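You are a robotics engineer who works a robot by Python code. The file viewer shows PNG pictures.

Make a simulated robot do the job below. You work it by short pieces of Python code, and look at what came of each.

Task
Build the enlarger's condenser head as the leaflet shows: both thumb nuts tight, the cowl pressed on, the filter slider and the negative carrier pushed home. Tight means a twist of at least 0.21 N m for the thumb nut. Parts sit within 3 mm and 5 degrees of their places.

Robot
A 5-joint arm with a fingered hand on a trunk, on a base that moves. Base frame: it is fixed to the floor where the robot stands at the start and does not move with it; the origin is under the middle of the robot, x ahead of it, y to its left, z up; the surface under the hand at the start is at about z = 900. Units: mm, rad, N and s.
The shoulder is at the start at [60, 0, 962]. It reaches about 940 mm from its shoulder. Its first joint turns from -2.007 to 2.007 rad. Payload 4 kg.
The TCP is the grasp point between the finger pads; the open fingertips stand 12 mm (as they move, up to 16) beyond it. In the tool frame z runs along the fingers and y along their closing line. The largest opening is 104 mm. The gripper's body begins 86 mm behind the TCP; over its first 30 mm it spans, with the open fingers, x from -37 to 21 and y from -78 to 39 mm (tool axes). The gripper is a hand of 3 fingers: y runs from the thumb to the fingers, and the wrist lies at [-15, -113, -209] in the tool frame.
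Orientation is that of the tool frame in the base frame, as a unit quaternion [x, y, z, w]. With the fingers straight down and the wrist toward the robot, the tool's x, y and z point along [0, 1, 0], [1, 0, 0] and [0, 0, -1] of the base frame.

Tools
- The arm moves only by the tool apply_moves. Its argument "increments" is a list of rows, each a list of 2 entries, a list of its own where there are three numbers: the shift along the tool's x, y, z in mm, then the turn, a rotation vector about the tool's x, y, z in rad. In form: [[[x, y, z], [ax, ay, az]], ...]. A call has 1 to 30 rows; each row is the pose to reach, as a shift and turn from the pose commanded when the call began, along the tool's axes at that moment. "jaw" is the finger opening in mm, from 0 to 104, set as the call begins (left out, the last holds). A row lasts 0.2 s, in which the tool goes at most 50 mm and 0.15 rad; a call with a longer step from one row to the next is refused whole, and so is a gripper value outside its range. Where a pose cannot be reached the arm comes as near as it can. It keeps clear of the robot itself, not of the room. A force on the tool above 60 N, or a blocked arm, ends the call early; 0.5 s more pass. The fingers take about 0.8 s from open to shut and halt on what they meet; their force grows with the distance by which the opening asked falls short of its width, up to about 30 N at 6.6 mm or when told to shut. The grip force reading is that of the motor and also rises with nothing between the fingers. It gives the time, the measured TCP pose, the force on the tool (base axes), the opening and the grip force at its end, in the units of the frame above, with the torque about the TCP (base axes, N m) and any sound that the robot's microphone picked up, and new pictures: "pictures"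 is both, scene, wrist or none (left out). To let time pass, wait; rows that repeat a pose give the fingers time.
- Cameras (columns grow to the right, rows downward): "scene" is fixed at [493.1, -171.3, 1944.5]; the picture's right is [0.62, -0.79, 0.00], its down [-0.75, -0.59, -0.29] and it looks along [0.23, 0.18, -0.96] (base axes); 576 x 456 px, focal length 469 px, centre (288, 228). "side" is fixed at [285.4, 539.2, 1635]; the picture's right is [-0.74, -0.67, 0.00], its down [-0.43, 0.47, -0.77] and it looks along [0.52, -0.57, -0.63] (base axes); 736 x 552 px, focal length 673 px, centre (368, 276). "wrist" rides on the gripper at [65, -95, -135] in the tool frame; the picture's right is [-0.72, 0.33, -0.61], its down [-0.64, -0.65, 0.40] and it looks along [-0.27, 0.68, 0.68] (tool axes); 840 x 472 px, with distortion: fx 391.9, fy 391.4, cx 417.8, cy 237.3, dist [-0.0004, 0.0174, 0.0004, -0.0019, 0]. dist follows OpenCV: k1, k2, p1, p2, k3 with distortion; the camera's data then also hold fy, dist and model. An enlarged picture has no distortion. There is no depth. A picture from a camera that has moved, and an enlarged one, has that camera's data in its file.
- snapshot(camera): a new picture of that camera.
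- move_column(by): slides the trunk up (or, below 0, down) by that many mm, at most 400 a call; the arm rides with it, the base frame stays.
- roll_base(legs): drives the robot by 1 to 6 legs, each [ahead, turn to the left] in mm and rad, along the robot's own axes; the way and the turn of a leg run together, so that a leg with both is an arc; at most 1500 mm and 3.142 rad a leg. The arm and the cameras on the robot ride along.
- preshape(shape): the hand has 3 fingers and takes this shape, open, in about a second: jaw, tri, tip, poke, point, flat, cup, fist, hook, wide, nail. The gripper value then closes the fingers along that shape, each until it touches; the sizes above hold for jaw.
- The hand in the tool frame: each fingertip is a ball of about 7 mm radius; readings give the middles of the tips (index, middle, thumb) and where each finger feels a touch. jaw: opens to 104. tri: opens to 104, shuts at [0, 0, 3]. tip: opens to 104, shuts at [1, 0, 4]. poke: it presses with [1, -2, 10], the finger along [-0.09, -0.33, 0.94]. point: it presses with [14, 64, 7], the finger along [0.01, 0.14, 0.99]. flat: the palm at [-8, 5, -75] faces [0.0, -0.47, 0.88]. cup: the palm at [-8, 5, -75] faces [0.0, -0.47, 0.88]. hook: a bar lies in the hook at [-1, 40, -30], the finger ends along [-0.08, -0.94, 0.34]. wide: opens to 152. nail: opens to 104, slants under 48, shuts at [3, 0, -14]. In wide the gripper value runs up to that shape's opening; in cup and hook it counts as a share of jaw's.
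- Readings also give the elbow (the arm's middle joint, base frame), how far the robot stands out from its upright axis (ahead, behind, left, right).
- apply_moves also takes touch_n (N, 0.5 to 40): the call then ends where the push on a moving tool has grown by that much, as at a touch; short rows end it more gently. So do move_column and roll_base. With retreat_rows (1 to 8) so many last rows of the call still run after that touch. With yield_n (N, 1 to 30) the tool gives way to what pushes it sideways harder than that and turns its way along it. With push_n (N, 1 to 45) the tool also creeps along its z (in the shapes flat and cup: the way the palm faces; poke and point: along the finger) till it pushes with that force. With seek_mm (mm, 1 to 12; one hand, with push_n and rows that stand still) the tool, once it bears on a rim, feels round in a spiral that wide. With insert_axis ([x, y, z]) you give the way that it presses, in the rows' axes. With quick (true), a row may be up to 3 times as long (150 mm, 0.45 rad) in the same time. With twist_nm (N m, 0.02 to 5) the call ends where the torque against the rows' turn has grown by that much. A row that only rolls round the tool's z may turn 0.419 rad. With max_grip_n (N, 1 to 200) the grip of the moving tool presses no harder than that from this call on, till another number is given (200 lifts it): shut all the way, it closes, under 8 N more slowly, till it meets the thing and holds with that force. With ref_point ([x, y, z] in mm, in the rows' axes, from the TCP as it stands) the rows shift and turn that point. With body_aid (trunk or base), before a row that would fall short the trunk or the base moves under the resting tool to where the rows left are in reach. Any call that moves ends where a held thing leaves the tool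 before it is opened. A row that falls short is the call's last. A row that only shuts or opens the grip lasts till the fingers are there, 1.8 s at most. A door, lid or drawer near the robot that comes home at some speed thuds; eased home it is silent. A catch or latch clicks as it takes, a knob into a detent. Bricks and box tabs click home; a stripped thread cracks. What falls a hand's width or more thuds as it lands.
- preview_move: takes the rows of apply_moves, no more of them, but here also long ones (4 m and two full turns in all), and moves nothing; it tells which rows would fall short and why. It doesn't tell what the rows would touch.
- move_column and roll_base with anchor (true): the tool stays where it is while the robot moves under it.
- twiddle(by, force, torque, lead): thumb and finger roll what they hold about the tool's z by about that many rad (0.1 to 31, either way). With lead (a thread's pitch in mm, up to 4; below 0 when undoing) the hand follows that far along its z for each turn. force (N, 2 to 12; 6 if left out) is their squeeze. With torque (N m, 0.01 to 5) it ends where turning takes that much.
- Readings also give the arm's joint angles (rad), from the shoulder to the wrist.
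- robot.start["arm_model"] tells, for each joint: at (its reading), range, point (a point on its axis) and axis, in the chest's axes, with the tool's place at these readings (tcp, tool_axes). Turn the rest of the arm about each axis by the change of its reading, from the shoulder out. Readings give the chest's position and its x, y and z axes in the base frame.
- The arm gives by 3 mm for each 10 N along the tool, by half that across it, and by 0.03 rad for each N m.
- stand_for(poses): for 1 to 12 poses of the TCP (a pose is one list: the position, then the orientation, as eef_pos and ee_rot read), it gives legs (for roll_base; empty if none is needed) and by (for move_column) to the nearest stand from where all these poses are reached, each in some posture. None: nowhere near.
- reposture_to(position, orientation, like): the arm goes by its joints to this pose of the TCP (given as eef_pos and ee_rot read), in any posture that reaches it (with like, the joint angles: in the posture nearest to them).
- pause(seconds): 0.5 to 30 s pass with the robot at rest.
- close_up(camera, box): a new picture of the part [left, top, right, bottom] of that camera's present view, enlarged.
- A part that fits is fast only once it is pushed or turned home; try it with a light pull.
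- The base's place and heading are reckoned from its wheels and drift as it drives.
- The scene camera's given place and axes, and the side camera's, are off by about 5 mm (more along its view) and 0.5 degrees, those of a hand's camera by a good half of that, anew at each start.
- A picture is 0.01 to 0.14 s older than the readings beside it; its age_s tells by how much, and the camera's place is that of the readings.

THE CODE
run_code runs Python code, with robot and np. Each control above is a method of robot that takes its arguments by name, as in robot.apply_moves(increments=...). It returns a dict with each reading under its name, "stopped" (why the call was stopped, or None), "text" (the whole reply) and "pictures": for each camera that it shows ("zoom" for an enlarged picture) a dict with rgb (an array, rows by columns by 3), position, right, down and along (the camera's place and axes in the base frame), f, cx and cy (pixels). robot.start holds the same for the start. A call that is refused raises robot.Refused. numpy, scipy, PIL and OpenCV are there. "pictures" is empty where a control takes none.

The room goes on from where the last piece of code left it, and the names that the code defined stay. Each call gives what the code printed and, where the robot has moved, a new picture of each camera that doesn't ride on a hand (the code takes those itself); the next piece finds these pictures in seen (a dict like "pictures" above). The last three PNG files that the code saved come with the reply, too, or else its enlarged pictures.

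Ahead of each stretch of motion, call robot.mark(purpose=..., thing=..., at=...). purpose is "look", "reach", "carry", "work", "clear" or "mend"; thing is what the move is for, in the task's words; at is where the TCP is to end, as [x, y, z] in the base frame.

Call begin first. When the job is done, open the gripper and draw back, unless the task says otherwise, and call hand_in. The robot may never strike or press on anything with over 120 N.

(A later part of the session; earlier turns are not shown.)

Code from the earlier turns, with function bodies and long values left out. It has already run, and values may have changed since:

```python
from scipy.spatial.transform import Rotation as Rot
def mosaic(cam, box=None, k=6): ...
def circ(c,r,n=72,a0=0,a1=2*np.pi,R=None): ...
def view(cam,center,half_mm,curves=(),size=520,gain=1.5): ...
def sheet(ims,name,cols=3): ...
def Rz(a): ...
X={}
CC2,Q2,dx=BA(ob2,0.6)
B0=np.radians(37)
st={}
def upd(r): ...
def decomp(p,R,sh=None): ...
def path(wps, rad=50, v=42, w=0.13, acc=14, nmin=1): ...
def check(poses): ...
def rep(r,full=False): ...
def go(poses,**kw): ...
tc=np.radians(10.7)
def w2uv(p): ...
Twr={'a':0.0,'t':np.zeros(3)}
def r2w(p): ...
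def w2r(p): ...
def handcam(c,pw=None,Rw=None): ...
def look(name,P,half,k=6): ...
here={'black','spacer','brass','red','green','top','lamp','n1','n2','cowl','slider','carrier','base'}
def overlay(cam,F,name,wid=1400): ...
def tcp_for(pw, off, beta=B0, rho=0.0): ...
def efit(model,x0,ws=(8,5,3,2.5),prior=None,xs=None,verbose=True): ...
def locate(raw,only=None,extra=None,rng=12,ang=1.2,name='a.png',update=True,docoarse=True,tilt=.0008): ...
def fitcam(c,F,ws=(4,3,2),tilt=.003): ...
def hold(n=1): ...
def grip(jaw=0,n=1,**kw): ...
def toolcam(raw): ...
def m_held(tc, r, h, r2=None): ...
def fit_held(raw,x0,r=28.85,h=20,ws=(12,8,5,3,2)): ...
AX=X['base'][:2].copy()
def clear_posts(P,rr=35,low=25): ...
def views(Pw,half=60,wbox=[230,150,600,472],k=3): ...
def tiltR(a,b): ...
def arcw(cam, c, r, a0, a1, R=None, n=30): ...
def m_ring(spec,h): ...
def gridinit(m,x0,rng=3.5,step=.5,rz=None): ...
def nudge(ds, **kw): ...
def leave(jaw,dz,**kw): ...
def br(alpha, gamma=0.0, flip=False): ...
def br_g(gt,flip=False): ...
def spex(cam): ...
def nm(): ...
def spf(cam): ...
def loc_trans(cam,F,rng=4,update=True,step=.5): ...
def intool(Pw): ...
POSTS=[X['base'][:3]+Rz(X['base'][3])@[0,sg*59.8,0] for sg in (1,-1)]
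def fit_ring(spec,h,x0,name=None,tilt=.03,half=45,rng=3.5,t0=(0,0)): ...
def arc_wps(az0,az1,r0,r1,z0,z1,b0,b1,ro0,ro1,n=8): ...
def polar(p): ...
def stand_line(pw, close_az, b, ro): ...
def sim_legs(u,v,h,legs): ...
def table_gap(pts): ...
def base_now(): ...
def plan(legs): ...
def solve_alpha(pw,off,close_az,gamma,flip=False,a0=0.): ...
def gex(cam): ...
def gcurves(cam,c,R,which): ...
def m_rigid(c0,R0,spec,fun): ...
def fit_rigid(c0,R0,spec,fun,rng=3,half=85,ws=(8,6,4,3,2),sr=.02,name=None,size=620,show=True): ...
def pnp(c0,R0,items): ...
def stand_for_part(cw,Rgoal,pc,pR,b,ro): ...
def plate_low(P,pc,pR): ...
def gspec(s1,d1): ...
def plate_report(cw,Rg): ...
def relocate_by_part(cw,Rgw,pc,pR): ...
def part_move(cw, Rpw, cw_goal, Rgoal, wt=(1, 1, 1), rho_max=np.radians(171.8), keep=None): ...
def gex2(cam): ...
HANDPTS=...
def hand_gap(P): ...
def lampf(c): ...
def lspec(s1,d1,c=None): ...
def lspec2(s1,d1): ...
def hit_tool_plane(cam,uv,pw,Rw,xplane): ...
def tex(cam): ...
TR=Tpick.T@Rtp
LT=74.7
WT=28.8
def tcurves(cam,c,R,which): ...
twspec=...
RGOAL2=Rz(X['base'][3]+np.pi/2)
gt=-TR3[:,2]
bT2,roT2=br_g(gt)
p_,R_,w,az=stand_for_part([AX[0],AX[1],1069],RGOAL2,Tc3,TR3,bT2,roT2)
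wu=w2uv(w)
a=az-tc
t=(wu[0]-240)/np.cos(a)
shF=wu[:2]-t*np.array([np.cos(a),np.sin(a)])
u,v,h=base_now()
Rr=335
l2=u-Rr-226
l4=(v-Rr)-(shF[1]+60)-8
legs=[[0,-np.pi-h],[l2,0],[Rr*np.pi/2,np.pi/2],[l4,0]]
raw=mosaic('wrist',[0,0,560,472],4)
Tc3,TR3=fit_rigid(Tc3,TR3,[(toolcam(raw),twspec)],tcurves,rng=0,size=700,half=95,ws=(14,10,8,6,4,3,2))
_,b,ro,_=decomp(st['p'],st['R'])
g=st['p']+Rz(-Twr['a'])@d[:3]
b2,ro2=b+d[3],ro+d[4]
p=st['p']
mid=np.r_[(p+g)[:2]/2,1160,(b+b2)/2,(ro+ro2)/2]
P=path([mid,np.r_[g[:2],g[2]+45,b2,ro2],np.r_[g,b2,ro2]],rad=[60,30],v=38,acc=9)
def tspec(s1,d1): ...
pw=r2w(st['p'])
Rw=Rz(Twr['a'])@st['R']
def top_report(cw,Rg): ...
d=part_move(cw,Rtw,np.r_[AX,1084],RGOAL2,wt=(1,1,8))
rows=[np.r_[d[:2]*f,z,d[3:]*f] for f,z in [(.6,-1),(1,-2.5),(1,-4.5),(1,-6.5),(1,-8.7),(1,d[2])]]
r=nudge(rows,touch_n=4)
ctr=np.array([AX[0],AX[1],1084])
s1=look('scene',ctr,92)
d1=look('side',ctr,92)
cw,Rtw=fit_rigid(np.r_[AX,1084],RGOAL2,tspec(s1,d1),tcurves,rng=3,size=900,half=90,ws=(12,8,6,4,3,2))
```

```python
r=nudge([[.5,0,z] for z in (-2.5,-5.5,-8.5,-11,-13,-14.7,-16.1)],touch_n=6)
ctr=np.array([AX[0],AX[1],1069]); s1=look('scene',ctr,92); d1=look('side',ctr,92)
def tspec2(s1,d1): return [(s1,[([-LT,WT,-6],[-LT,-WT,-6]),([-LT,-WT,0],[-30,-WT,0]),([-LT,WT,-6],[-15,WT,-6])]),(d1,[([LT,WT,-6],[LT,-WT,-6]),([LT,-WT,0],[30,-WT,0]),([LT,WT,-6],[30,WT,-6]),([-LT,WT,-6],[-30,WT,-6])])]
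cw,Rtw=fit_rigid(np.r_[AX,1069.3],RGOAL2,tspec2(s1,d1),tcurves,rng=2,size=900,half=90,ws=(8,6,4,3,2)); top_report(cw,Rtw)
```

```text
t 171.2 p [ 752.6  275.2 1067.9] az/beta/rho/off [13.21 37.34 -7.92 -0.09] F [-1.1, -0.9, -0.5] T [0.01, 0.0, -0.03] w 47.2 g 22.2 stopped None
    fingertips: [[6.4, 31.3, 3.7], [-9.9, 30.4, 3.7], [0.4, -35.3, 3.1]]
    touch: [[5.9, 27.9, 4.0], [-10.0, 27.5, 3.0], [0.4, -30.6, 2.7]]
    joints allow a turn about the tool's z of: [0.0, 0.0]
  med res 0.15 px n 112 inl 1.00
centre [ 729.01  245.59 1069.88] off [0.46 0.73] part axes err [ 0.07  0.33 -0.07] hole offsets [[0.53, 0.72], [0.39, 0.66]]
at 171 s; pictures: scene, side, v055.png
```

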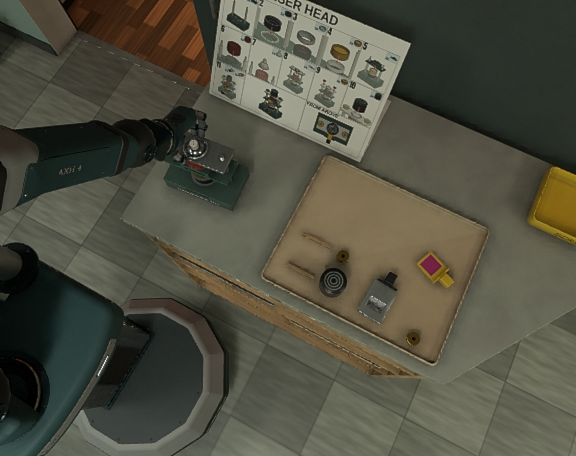

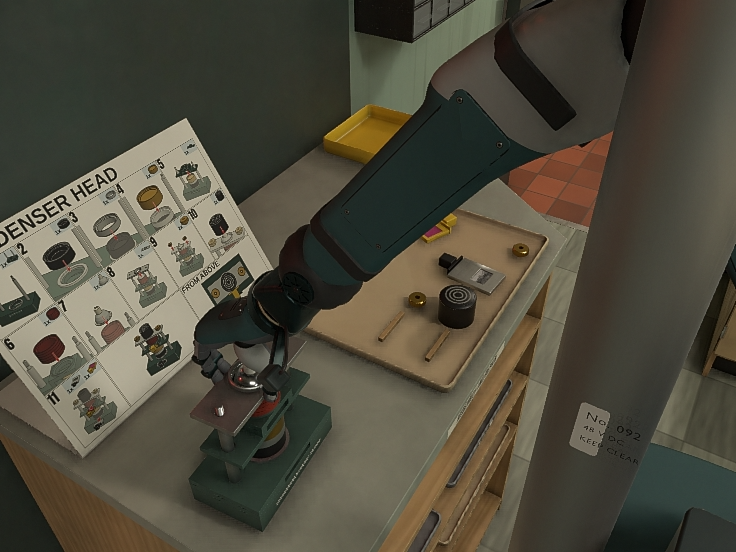

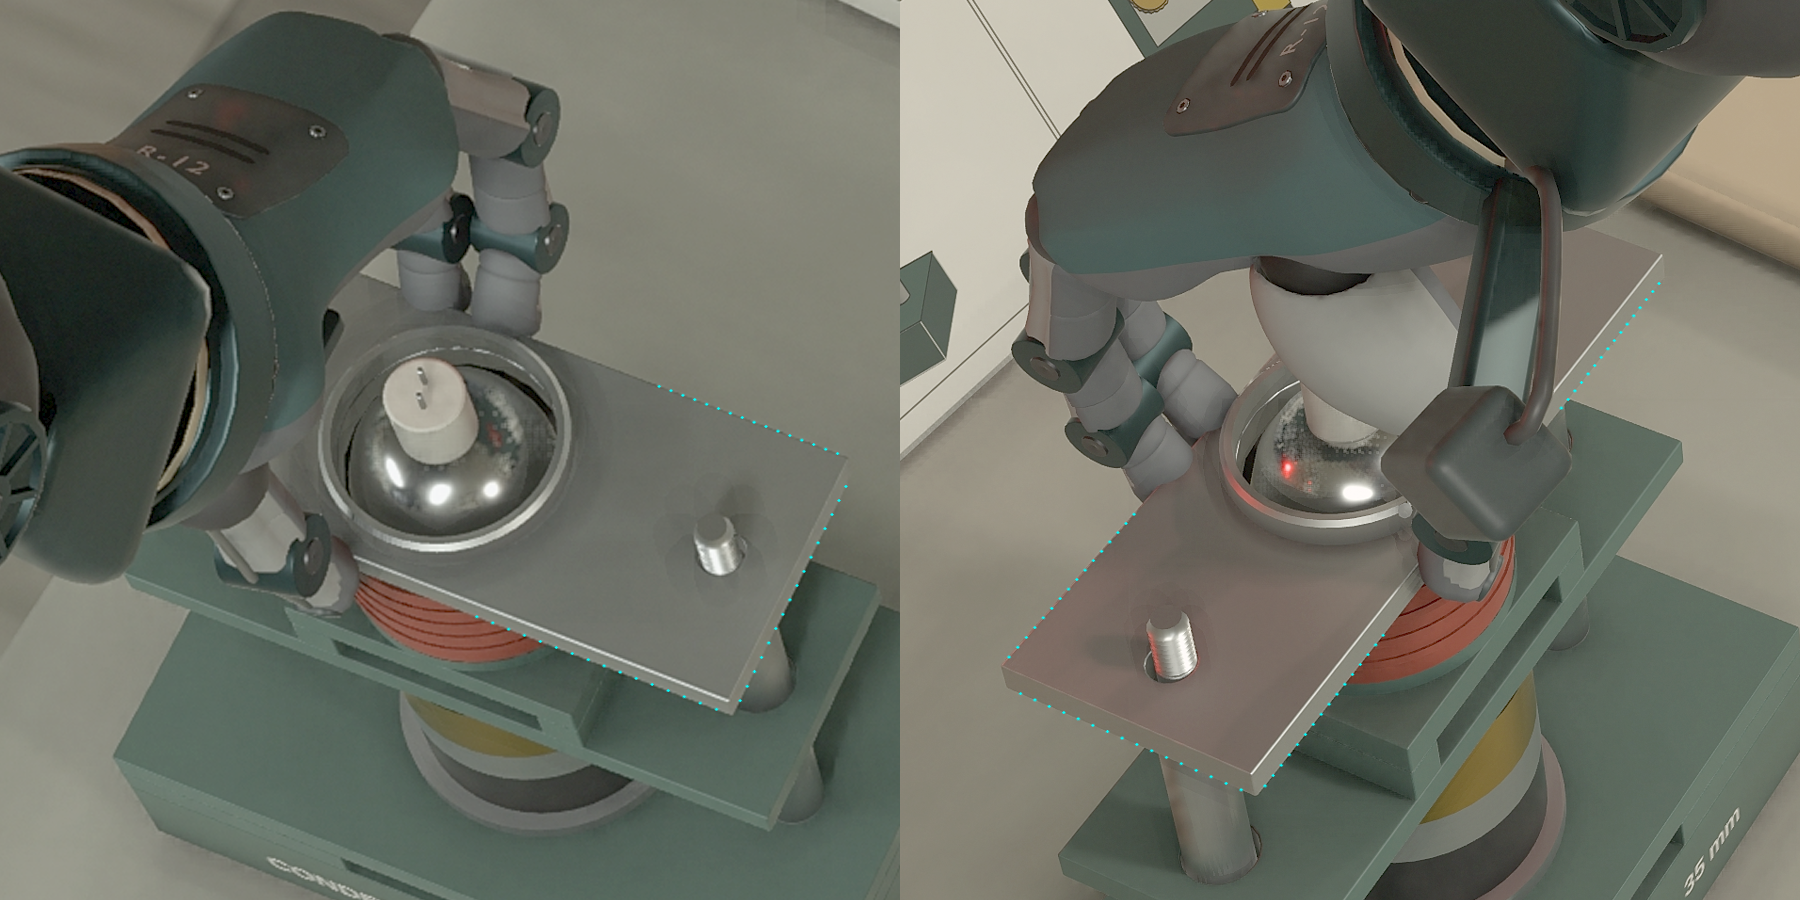

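```python
robot.mark(purpose='clear',thing='top plate',at=(st['p']+[0,0,62]).tolist())
r=leave(72,62)
s1=look('scene',ctr,92); d1=look('side',ctr,92)
cw,Rtw=fit_rigid(np.r_[AX,1069.3],RGOAL2,tspec2(s1,d1),tcurves,rng=2,size=900,half=90,ws=(8,6,4,3,2)); top_report(cw,Rtw); TW,TWR=cw.copy(),Rtw.copy()
N1=Q2['n1'].copy(); N2=Q2['n2'].copy()
robot.mark(purpose='reach',thing='thumb nut',at=w2r(N1).tolist())
r=upd(robot.preshape(shape='tip')); rep(r,True)
raw=mosaic('wrist',[100,100,620,472],4); c=handcam(raw); overlay(c,[],nm())
sheet([view(cc,[POSTS[i][0],POSTS[i][1],1076],12,[],620) for cc,i in ((d1,0),(s1,1),(c,0))],nm())
```

```text
rows 4 ok jmin [-1.57  0.34  1.99  0.   -0.14] jmax [-1.57  0.47  2.02  0.16 -0.14] dmax 440
t 173.1 p [ 750.2  275.1 1129.9] az/beta/rho/off [13.22 37.43 -7.87 -0.03] F [0.4, 0.1, 0.2] T [0.0, -0.04, 0.01] w 72.8 g 0.1 stopped None
    fingertips: [[5.5, 42.9, 4.1], [-10.8, 42.6, 4.1], [-0.4, -44.3, 3.6]]
    joints allow a turn about the tool's z of: [0.0, 0.0]
  med res 0.09 px n 112 inl 1.00
centre [ 728.73  245.64 1069.8 ] off [0.18 0.78] part axes err [-0.37  0.15 -0.12] hole offsets [[0.35, 0.82], [0.1, 0.73]]
time_s: 174.0
eef_pos: [750.4, 275.0, 1130.0]
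ee_rot: [0.577, 0.816, -0.023, 0.035]
ft_force: [0.0, 0.1, 0.5]
torque: [0.01, 0.0, -0.03]
gripper_width: 91.8
grip_force: 0.0
shape: tip
fingertips: [[0.4, 58.7, 1.8], [-9.3, -4.2, -45.2], [-0.4, -58.8, 1.2]]
joint angles: [-1.569, 0.339, 0.0, 2.0, 0.0, 0.148, -0.138]
elbow: [367.5, 174.2, 1557.7]
trunk travel left (down, up): [-763.0, 227.0]
robot x, y, heading: [208.8, 201.8, -1.339]
stands out: [286.0, 286.0, 610.0, 326.0]
chest position: [211.6, 200.0, 1249.8]
chest axes: [[0.2295, -0.9733, 0.0], [0.9733, 0.2295, -0.0002], [0.0002, 0.0001, 1.0]]
at 176 s; pictures: scene, side, v056.png, v057.png, v058.png
```

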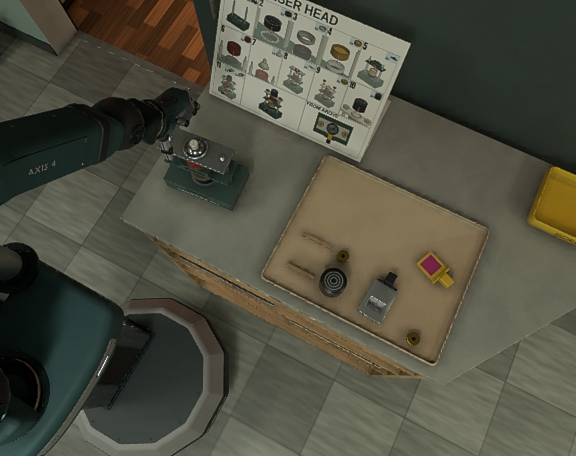

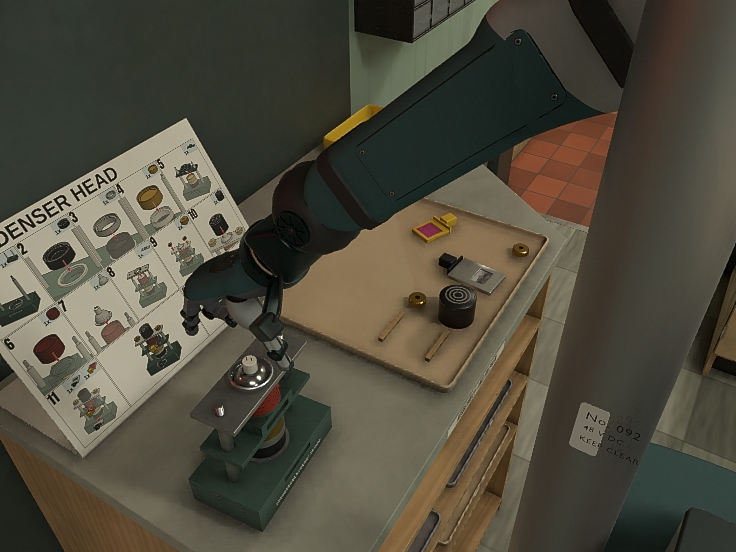

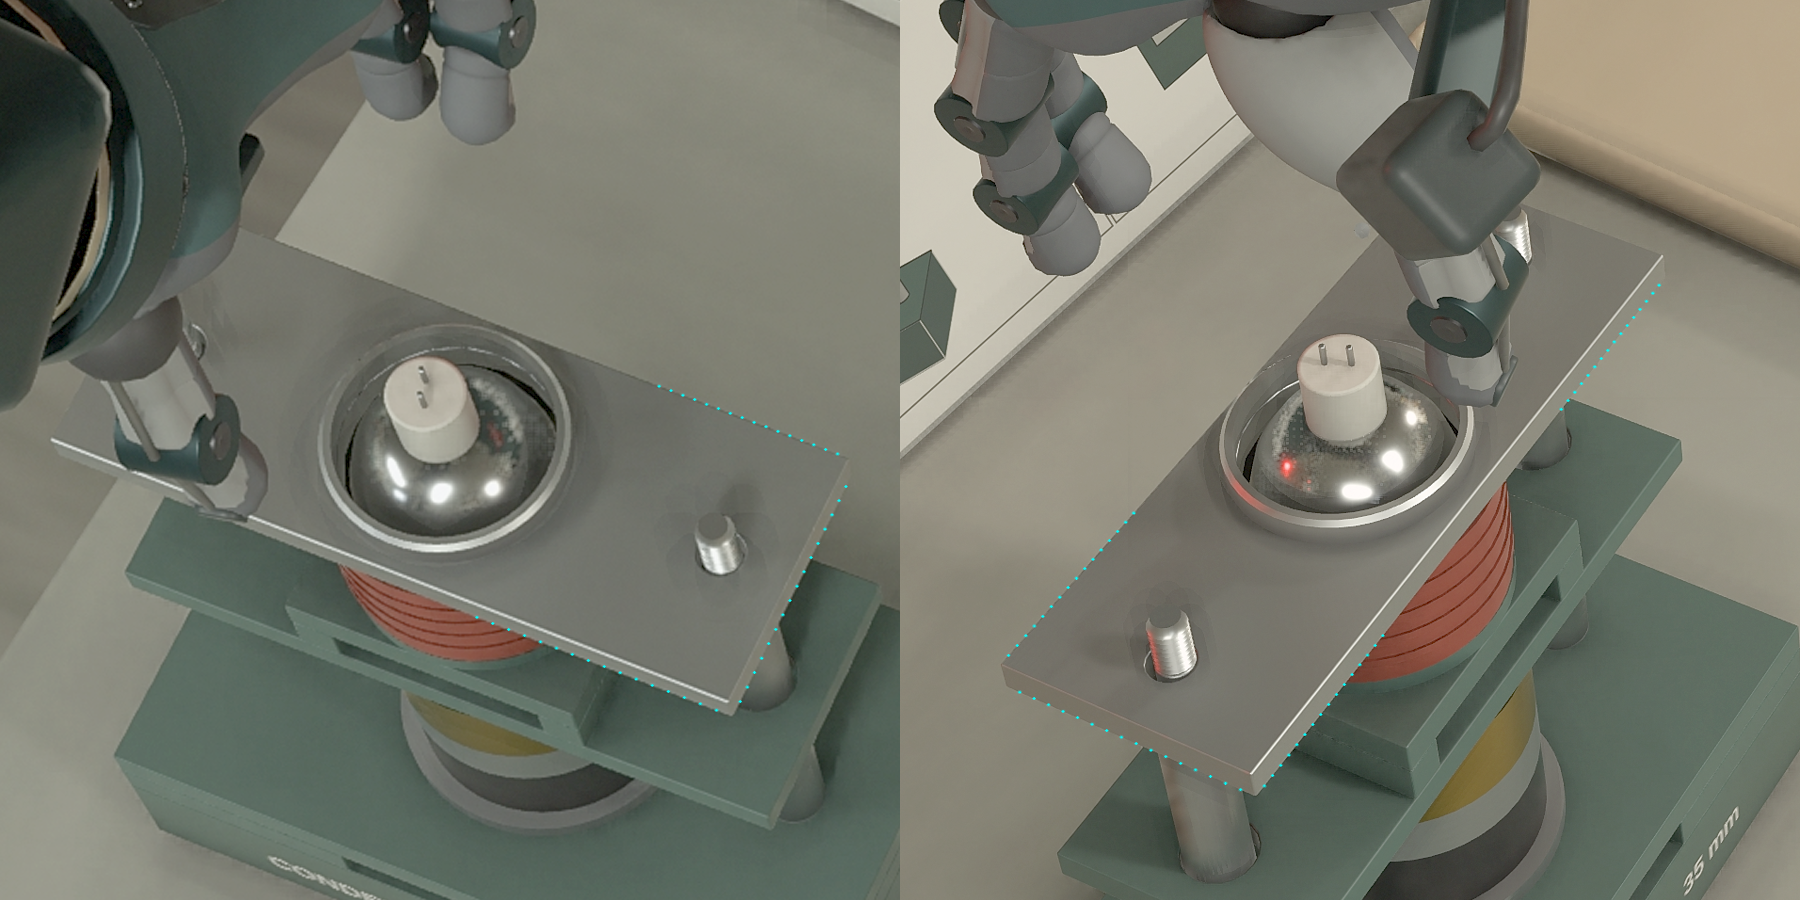

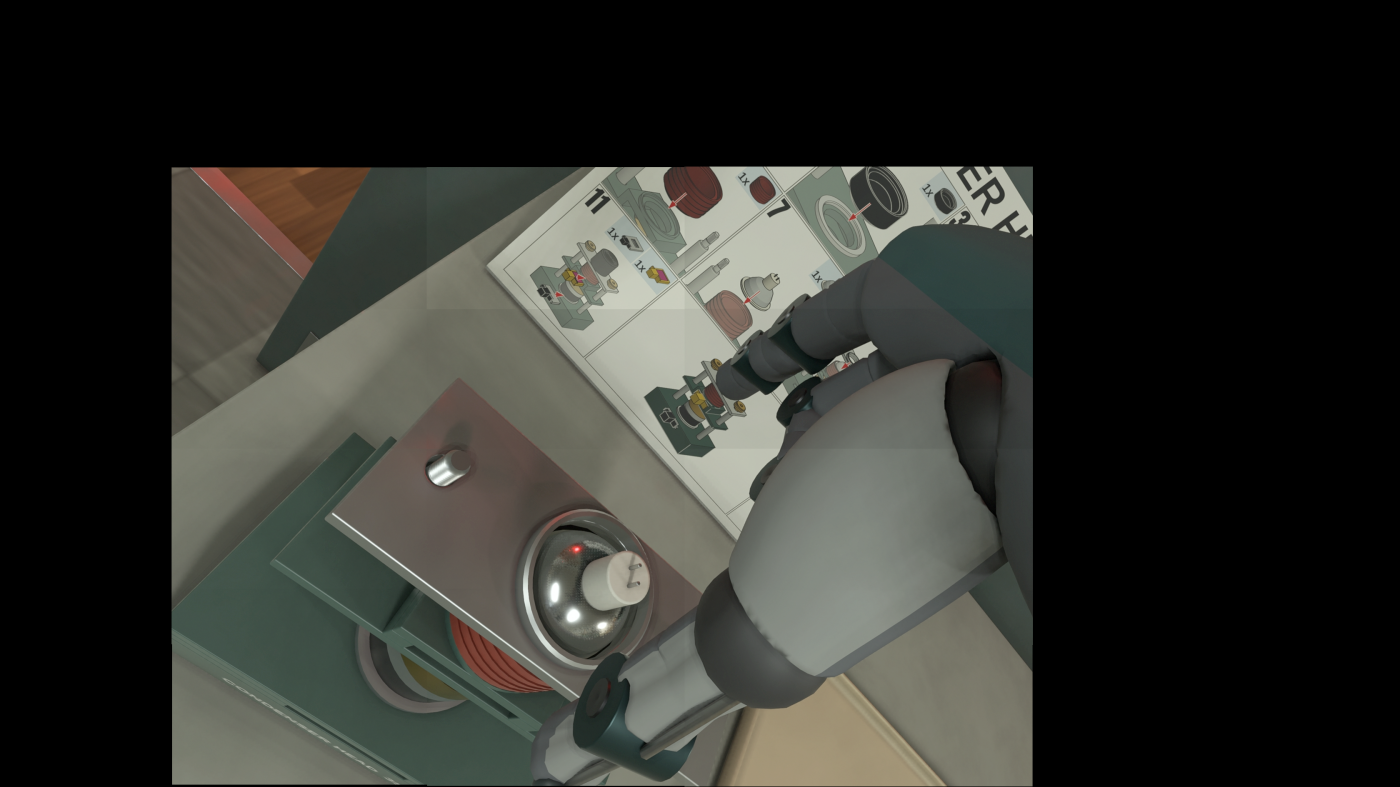

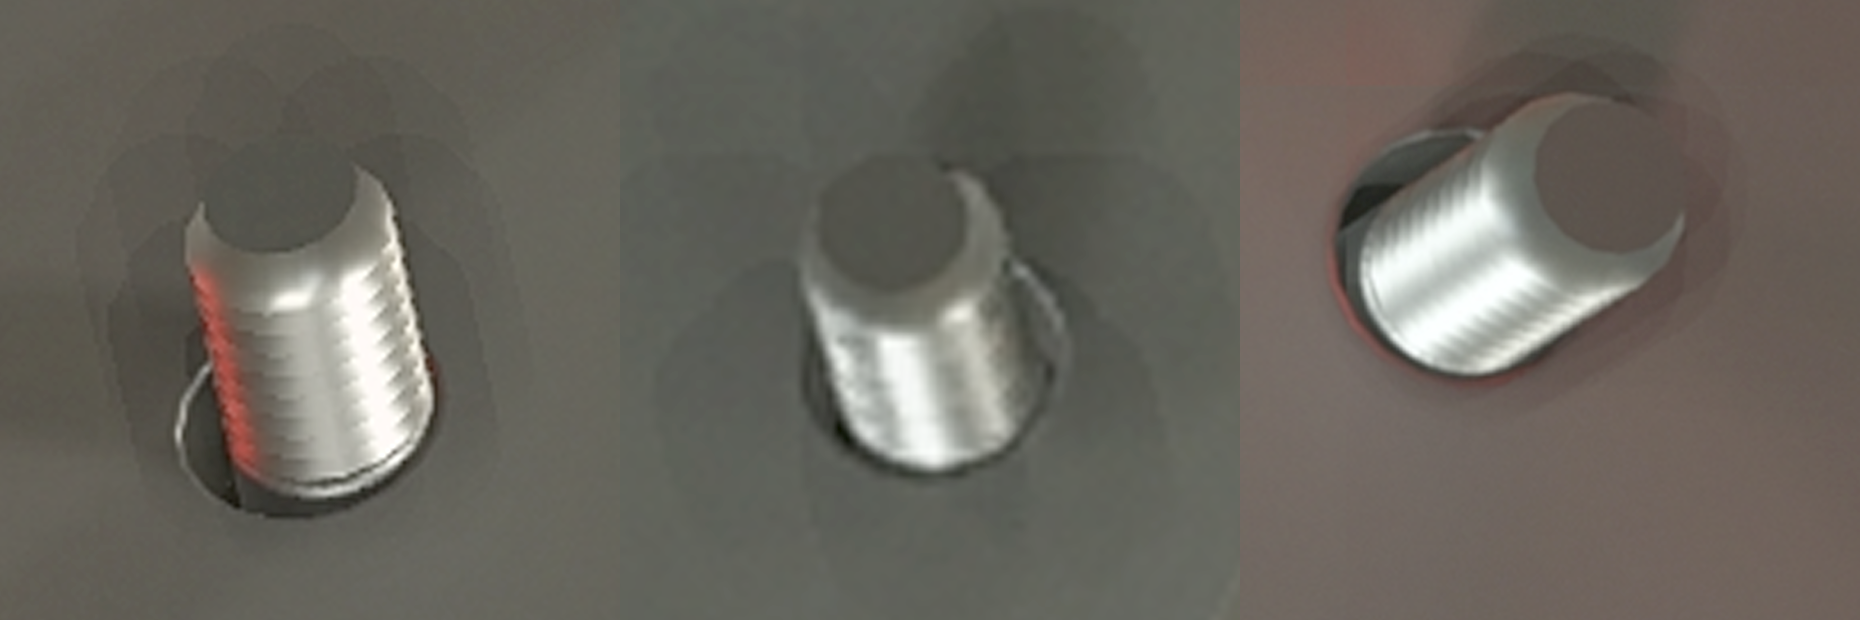

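```python
import inspect
from PIL import Image
for cn in ['scene','side']:
    r=robot.snapshot(camera=cn); im=Image.fromarray(r['pictures'][cn]['rgb']); im=im.resize((im.width*2,im.height*2),Image.LANCZOS); im.save(nm())
```

```text
at 179 s; pictures: v059.png, v060.png
```

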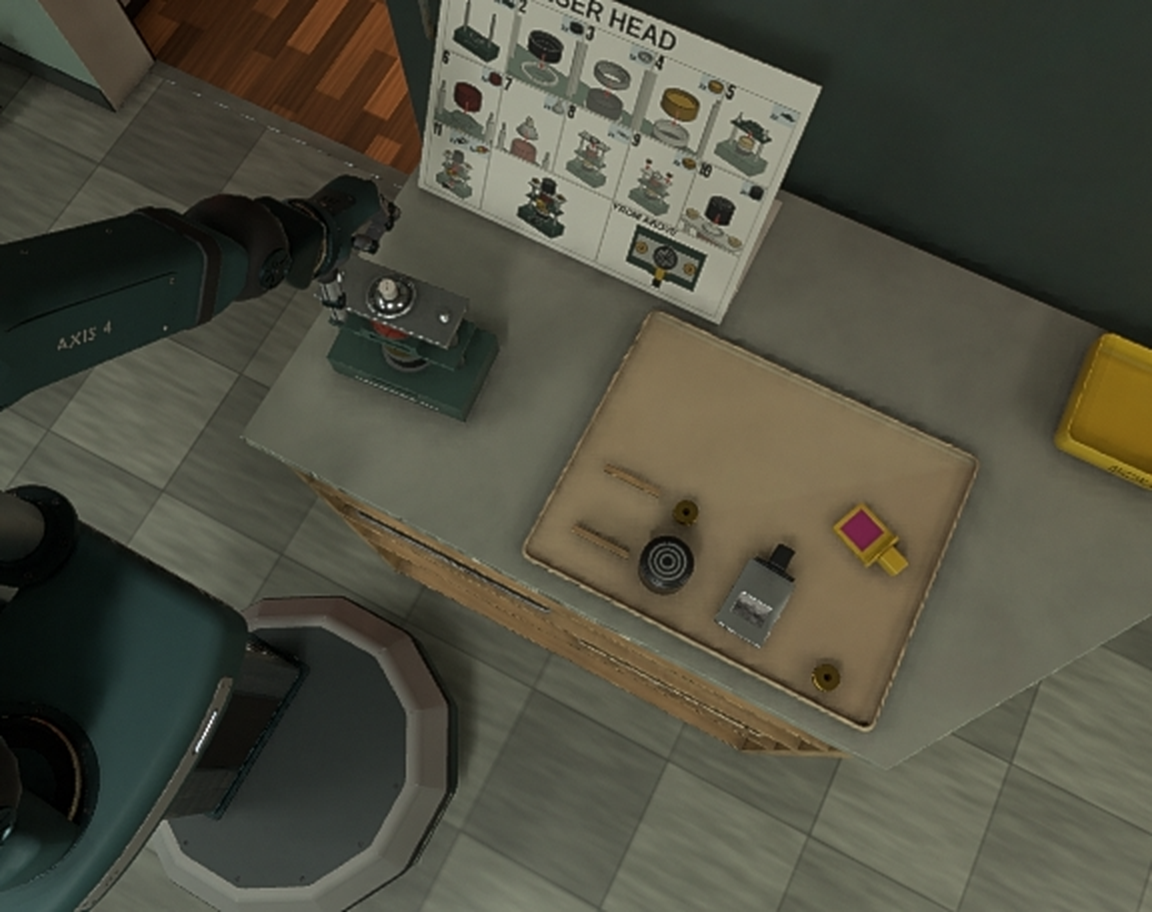

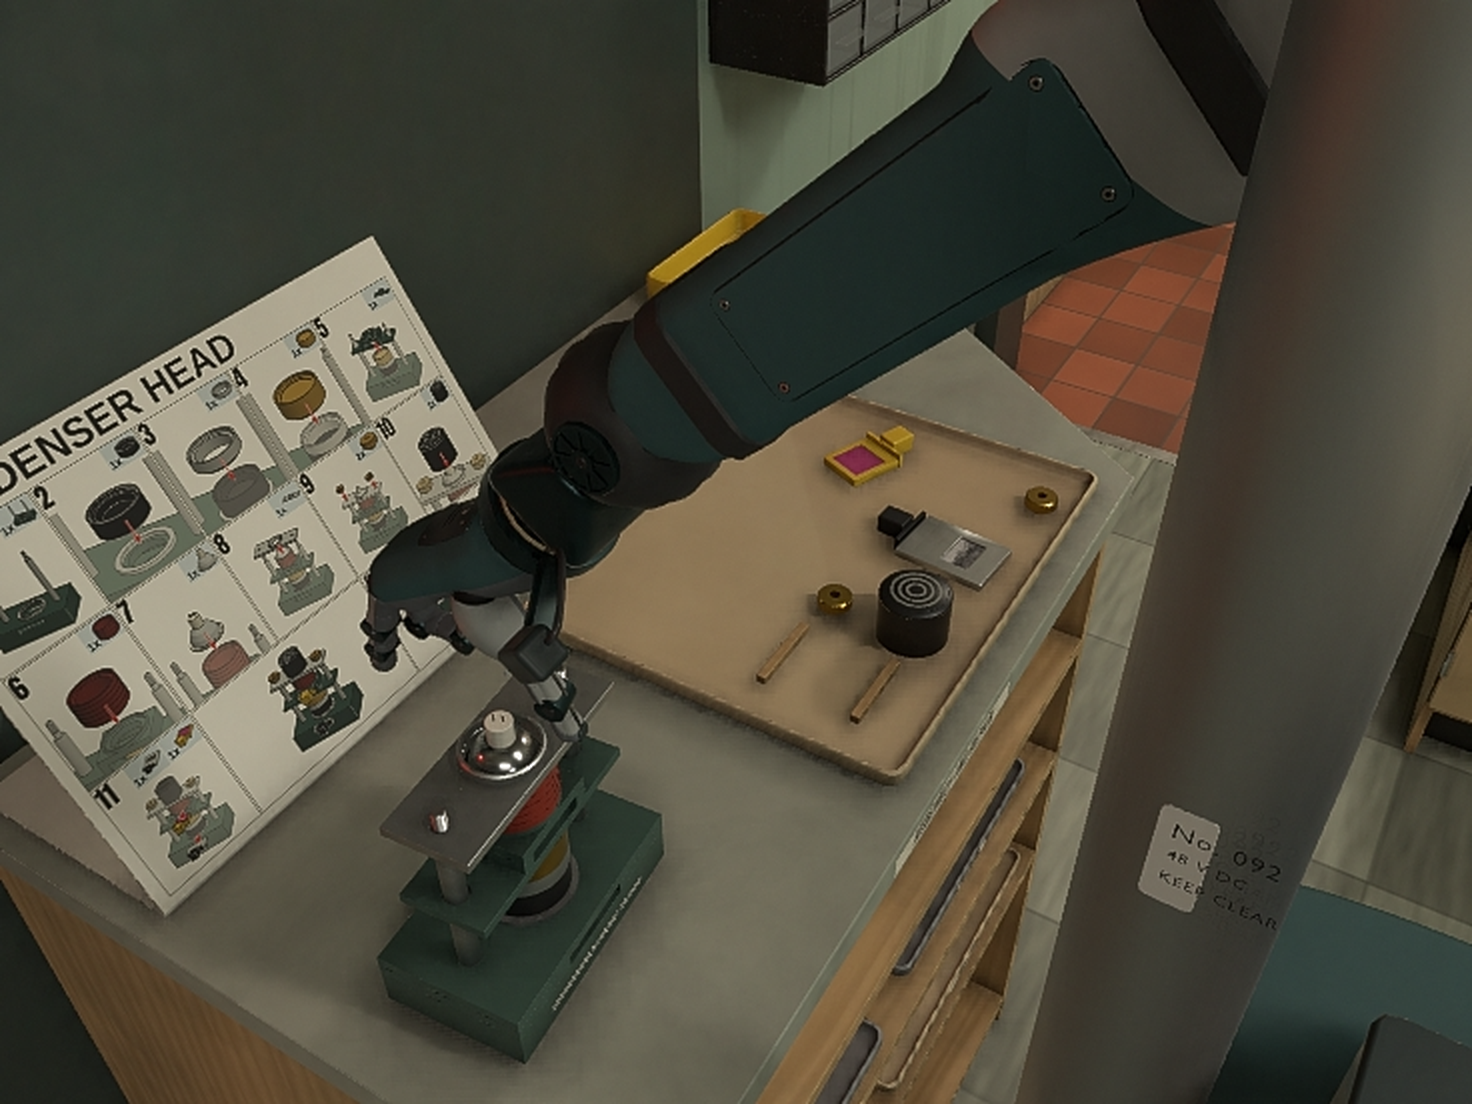

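```python
N1=np.array([770.8,-117.1,925.7]); N2=np.array([716.9,-340.3,926.2])
tg=tcp_for(N1-[0,0,5],[0.5,0,4])
robot.mark(purpose='reach',thing='thumb nut',at=tg.round(1).tolist())
mid=w2r([765,60,1140])
P=path([np.r_[mid,B0,0],np.r_[tg+[0,0,110],B0,0],np.r_[tg+[0,0,55],B0,0]],rad=80,v=45)
assert check(P); print(hand_gap(P))
go(P,jaw=44)
print(st['fingertips'],st['joint angles'])
raw=mosaic('wrist',None,3)
c=locate(raw,only={'n1','n2','cowl','slider','carrier'},name=nm())
print('nut in tool',intool(N1),'cowl',intool([706.55,-135,956]))
```

```text
rows 13 ok jmin [-1.54  0.33  1.63  0.01 -0.13] jmax [-0.93  0.86  2.    0.19  0.  ] dmax 531
[ 74.93  55.91 192.04  57.7 ]
t 182.1 p [ 818.9 -103.6  974.8] az/beta/rho/off [-23.78  36.75   0.06  -0.01] F [0.2, 0.6, 0.8] T [0.01, -0.01, 0.0] w 43.8 g 0.1 stopped None
    fingertips: [[0.3, 29.2, 4.1], [-8.6, -4.9, -46.6], [-0.1, -30.0, 2.9]]
    joints allow a turn about the tool's z of: [0.0, 0.0]
[[0.3, 29.2, 4.1], [-8.6, -4.9, -46.6], [-0.1, -30.0, 2.9]] [-0.925, 0.864, 0.0, 1.618, 0.0, 0.019, -0.002]
  coarse score 4.06 (median 2.26) a 0.00 d 1.0 2.0 0.0
  med res 0.54 px n 99 inl 0.69
  tool in world [ 770.47 -120.57  978.9 ] minus predicted [-1.43 -1.5  -0.25] rot world/robot deg [-0.03  0.   -3.29]
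nut in tool [ 3.21 -1.05 53.21] cowl [-41.99 -50.21  23.1 ]
at 182 s; pictures: scene, side, v061.png
```

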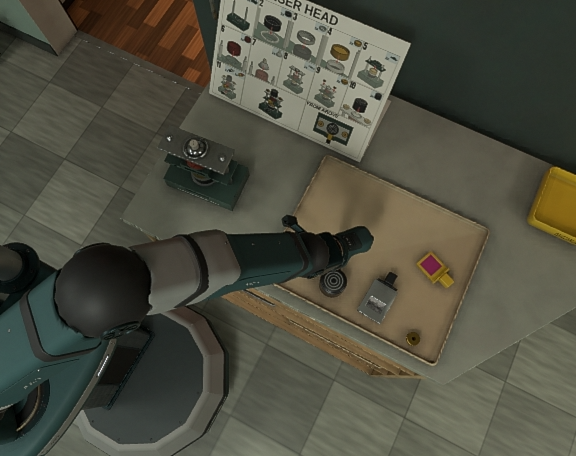

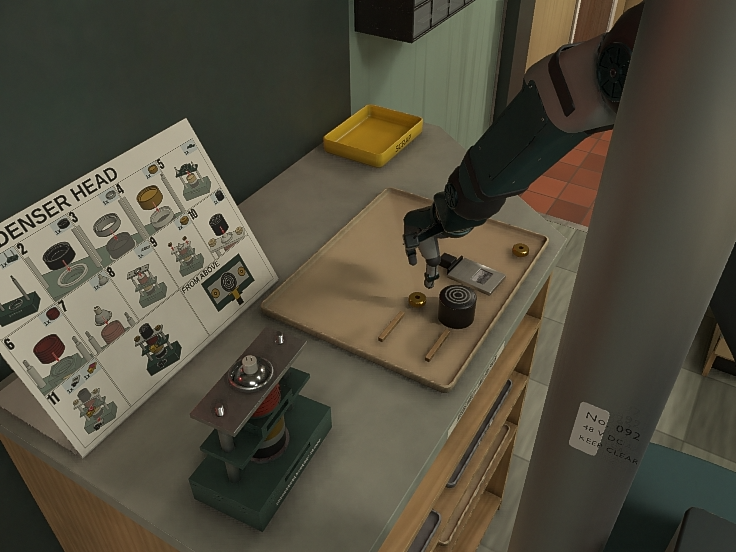

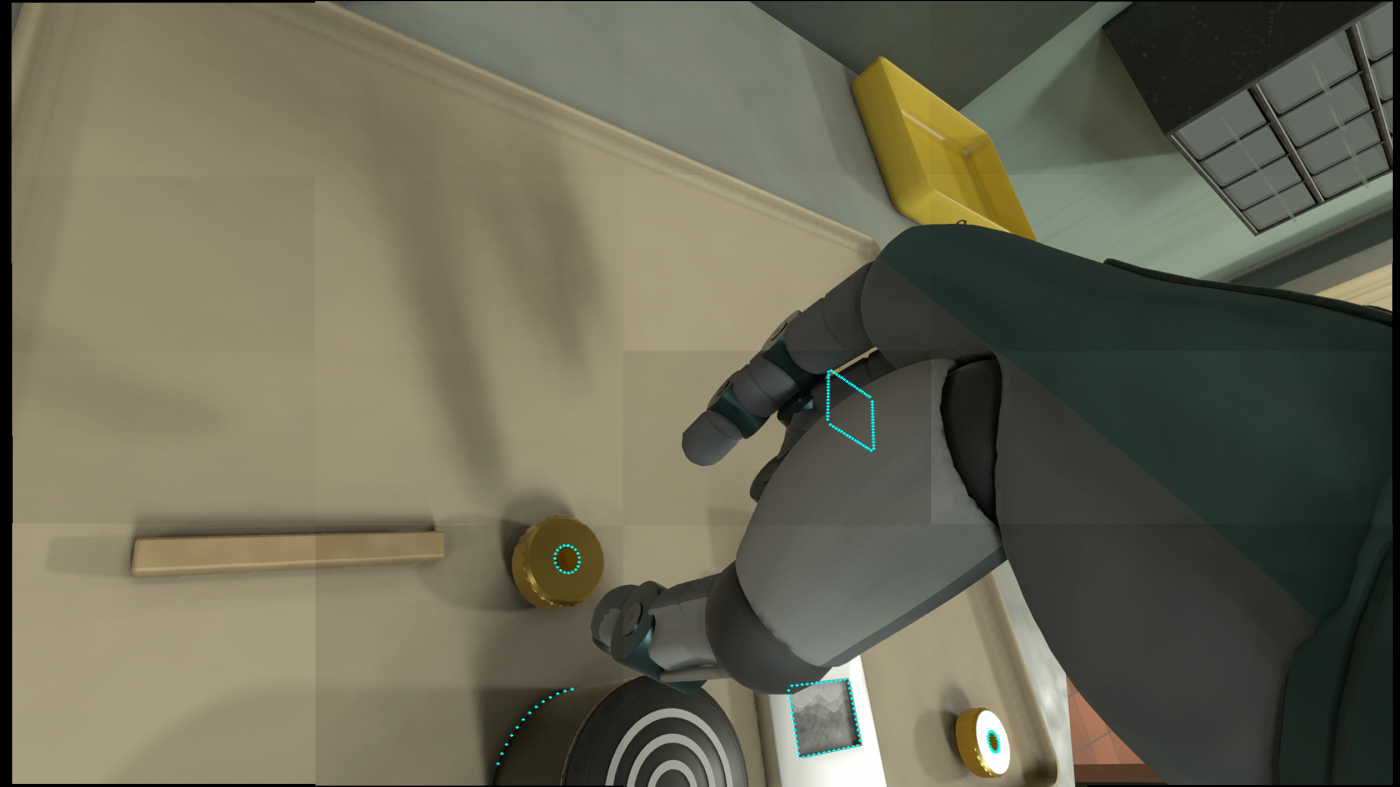

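```python
uv=c.proj(N1)/3
rawz=mosaic('wrist',[uv[0]-60,uv[1]-38,uv[0]+78,uv[1]+40],6); cz=handcam(rawz)
m=lambda x:[(cz,circ(x[:3],x[3],30)),(cz,arcw(cz,x[:3],x[4],100,260))]
x=efit(m,np.r_[N1,4.3,15],ws=(14,8,5,3),prior=lambda x:np.r_[(x[2]-925.7)*3,0]); print(x,intool(x[:3]))
sd=look('side',N1,50)
sheet([view(cz,N1-[0,0,5],26,[P for _,P in m(x)]+[arcw(cz,x[:3]-[0,0,10],15,-90,90)],700,1.6),view(sd,N1+[0,0,15],50,[circ(N1,15,30),circ([706.55,-135,956],29,40)],700,1.8)],nm(),2)
print(HANDPTS)
```

```text
med res 0.32 px n 60 inl 0.70
[ 770.89 -117.08  925.7     4.37   13.46] [ 3.28 -0.98 53.21]
[[   6.   48.   11.]
 [ -11.   48.   11.]
 [   0.  -49.   10.]
 [  24.   60.  -20.]
 [ -28.   60.  -20.]
 [  10.  -60.  -20.]
 [ -10.  -60.  -20.]
 [  21.   39.  -86.]
 [ -37.   39.  -86.]
 [ -37.  -78. -100.]
 [  21.  -78. -100.]
 [  62.  -95. -115.]
 [  85.  -95. -135.]
 [  62. -120. -135.]]
at 182 s; pictures: v062.png
```

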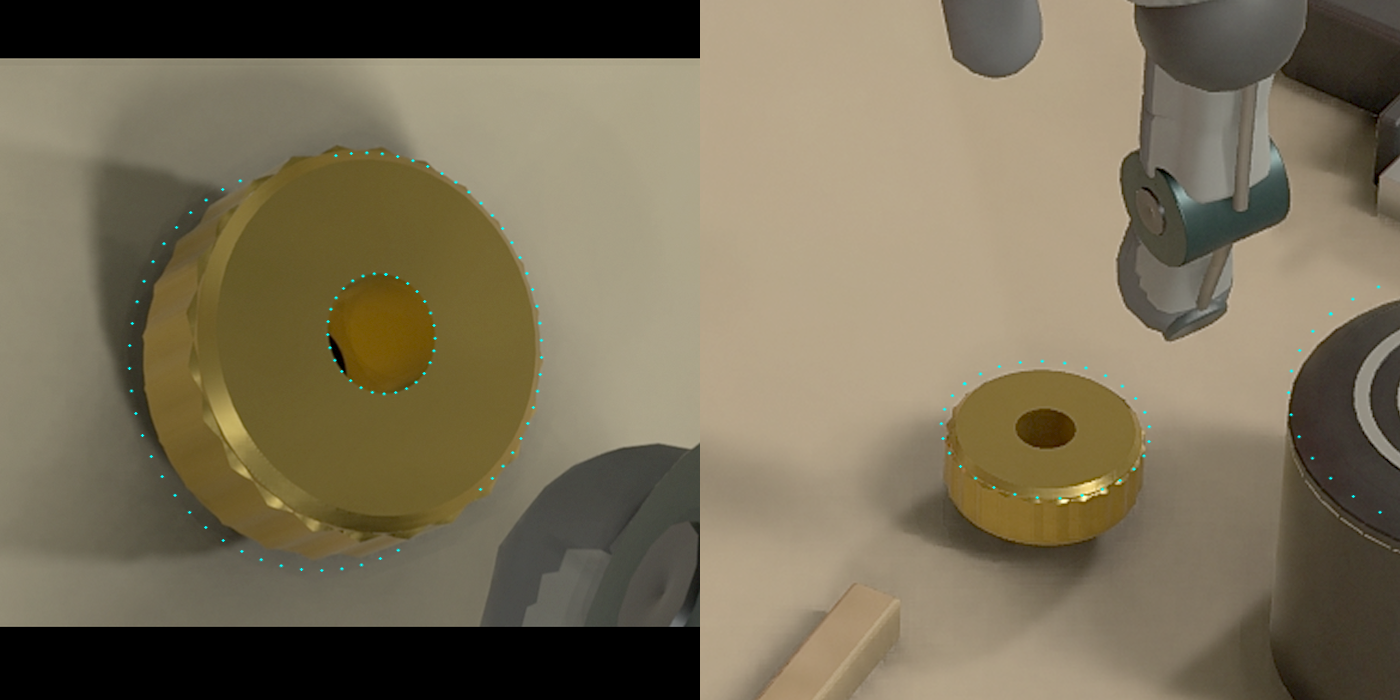

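```python
N1=x[:3].copy()
goal=tcp_for(N1-[0,0,4.8],[0.2,-0.4,3.6]); d=r2w(goal)-r2w(st['p']); print(d)
az,b,ro,_=decomp(st['p'],st['R'])
nudge([[d[0]*.6,d[1]*.6,d[2]*.2,(B0-b)*.6,-ro*.6],[d[0],d[1],d[2]*.5,B0-b,-ro],[d[0],d[1],d[2]*.8,B0-b,-ro],[d[0],d[1],d[2],B0-b,-ro]],touch_n=3)
print('nut in tool by readings',intool(N1))
def nutfit(Pn,show=True,cams=None):
    c0=handcam(robot_cam0()); uv=c0.proj(Pn)*(391.9/c0.f)
    rawz=mosaic('wrist',[uv[0]-66,uv[1]-56,uv[0]+70,uv[1]+56],6); return rawz
raw0=raw
def robot_cam0(): return raw0
rawz=nutfit(N1); cz=handcam(rawz); sd=look('side',N1,50)
sheet([view(cz,N1-[0,0,5],30,[circ(N1,4.3,24),circ(N1,13.3,40)],700,1.6),view(sd,N1+[0,0,10],40,[circ(N1,13.3,30)],700,1.8)],nm(),2)
```

```text
[  0.69   3.14 -54.4 ]
t 184.6 p [ 819.5 -101.9  920.7] az/beta/rho/off [-23.65  37.25  -0.21   0.12] F [-0.2, 0.2, 0.5] T [0.0, -0.02, 0.0] w 43.8 g 0.0 stopped None
    fingertips: [[0.3, 29.2, 4.1], [-8.6, -4.9, -46.6], [-0.1, -30.0, 2.9]]
    joints allow a turn about the tool's z of: [0.0, 0.0]
nut in tool by readings [ 1.51 -1.06 -0.91]
at 185 s; pictures: scene, side, v063.png
```

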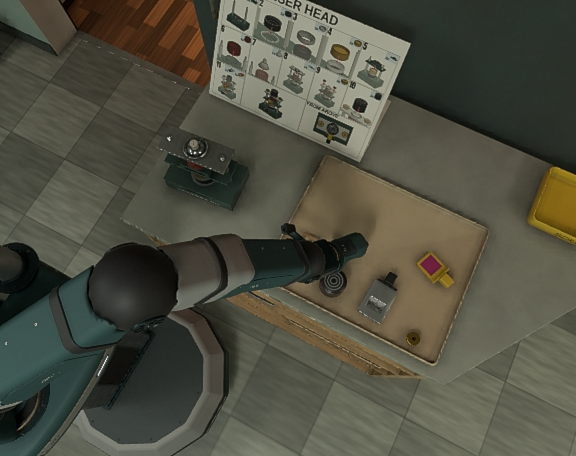

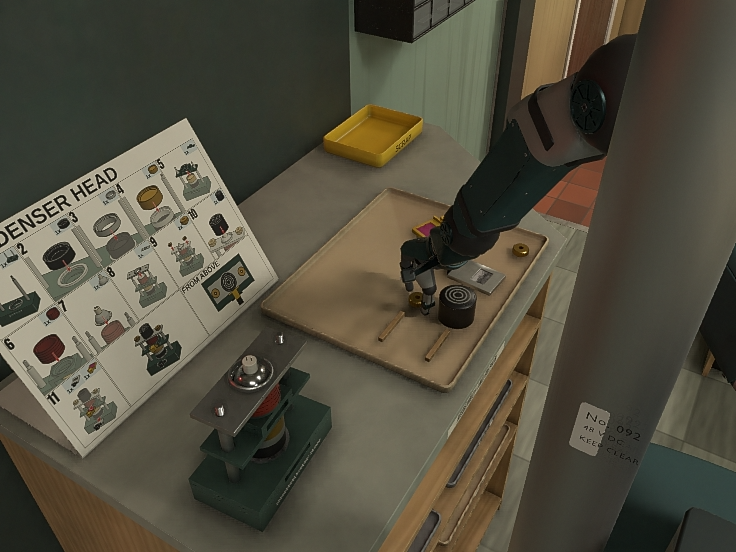

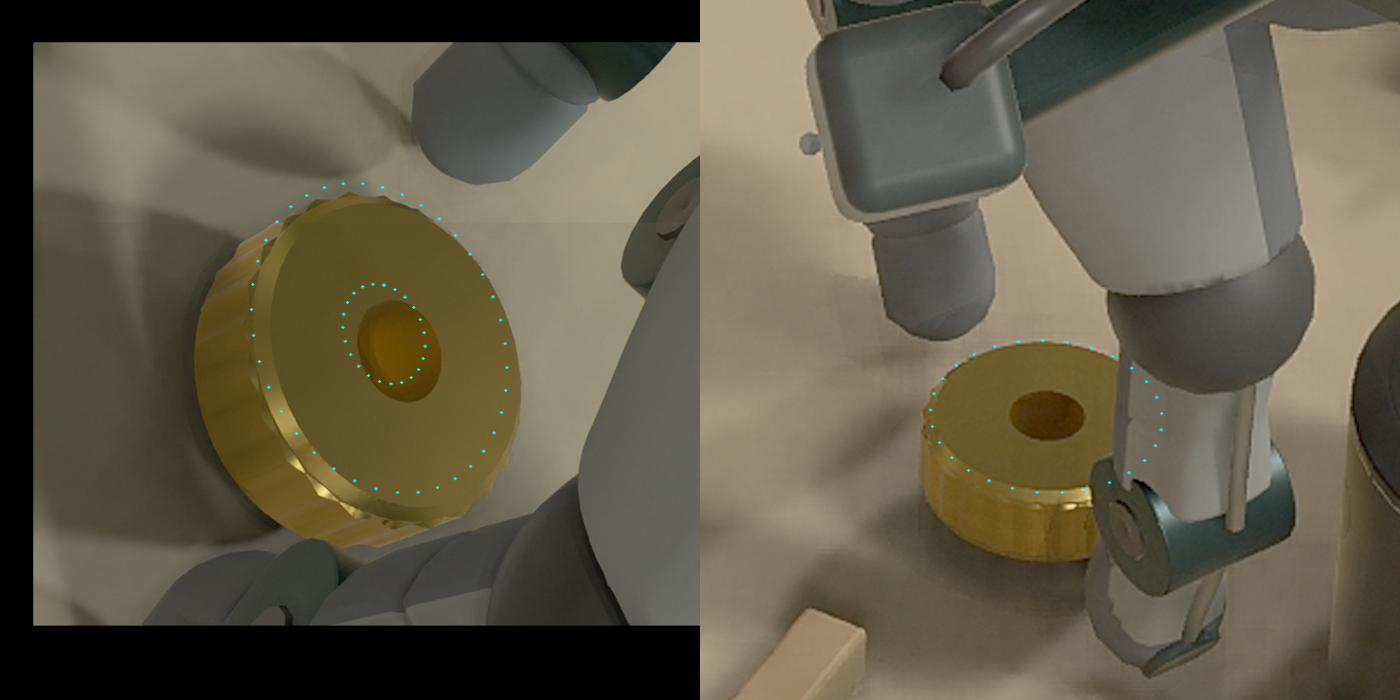

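```python
grip(0,1,max_grip_n=10)
def nut_in_tool(x0=(0,0,-1),show=True,fixz=None):
    uv=toolcam(raw0).proj(np.array(x0,float))*(391.9/raw0.f)
    rz=mosaic('wrist',[uv[0]-66,uv[1]-56,uv[0]+70,uv[1]+56],6); ct=toolcam(rz)
    def cur(x):
        R=Rot.from_rotvec([x[3],x[4],0]).as_matrix()
        return [circ(x[:3],4.37,40,R=R),circ(x[:3],12.9,50,np.radians(-60),np.radians(190),R=R)]
    m=lambda x:[(ct,P) for P in cur(x)]
    x1=gridinit(m,list(x0)+[0,0],3)
    x=efit(m,x1,ws=(12,8,5,3),prior=lambda x:np.r_[(x[2]-x0[2])*1.0,x[3:]/.3],xs=[1,1,1,.03,.03])
    print('nut top in tool',x[:3],'tilt',np.degrees(x[3:]))
    return x,view(ct,x[:3]+[0,0,5],30,cur(x),700,1.6)
xn,im=nut_in_tool((0,-.5,-1.1)); sheet([im],nm(),1)
```

```text
t 186.3 p [ 819.3 -101.9  920.5] az/beta/rho/off [-23.69  37.16  -0.2    0.19] F [0.2, -0.2, 0.0] T [0.01, 0.0, 0.0] w 23.4 g 10.0 stopped None
    mean force: [0.11, 0.08, 0.01]
    fingertips: [[-0.4, 17.7, 3.7], [-9.1, -3.4, -52.1], [-0.6, -20.9, 3.4]]
    touch: [[0.5, 12.1, 3.6], -, [1.1, -15.5, 2.8]]
    joints allow a turn about the tool's z of: [0.0, 0.0]
  med res 0.13 px n 90 inl 0.97
nut top in tool [-0.11 -1.   -2.25] tilt [ 0.35 -0.36]
at 186 s; pictures: scene, side, v064.png
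```

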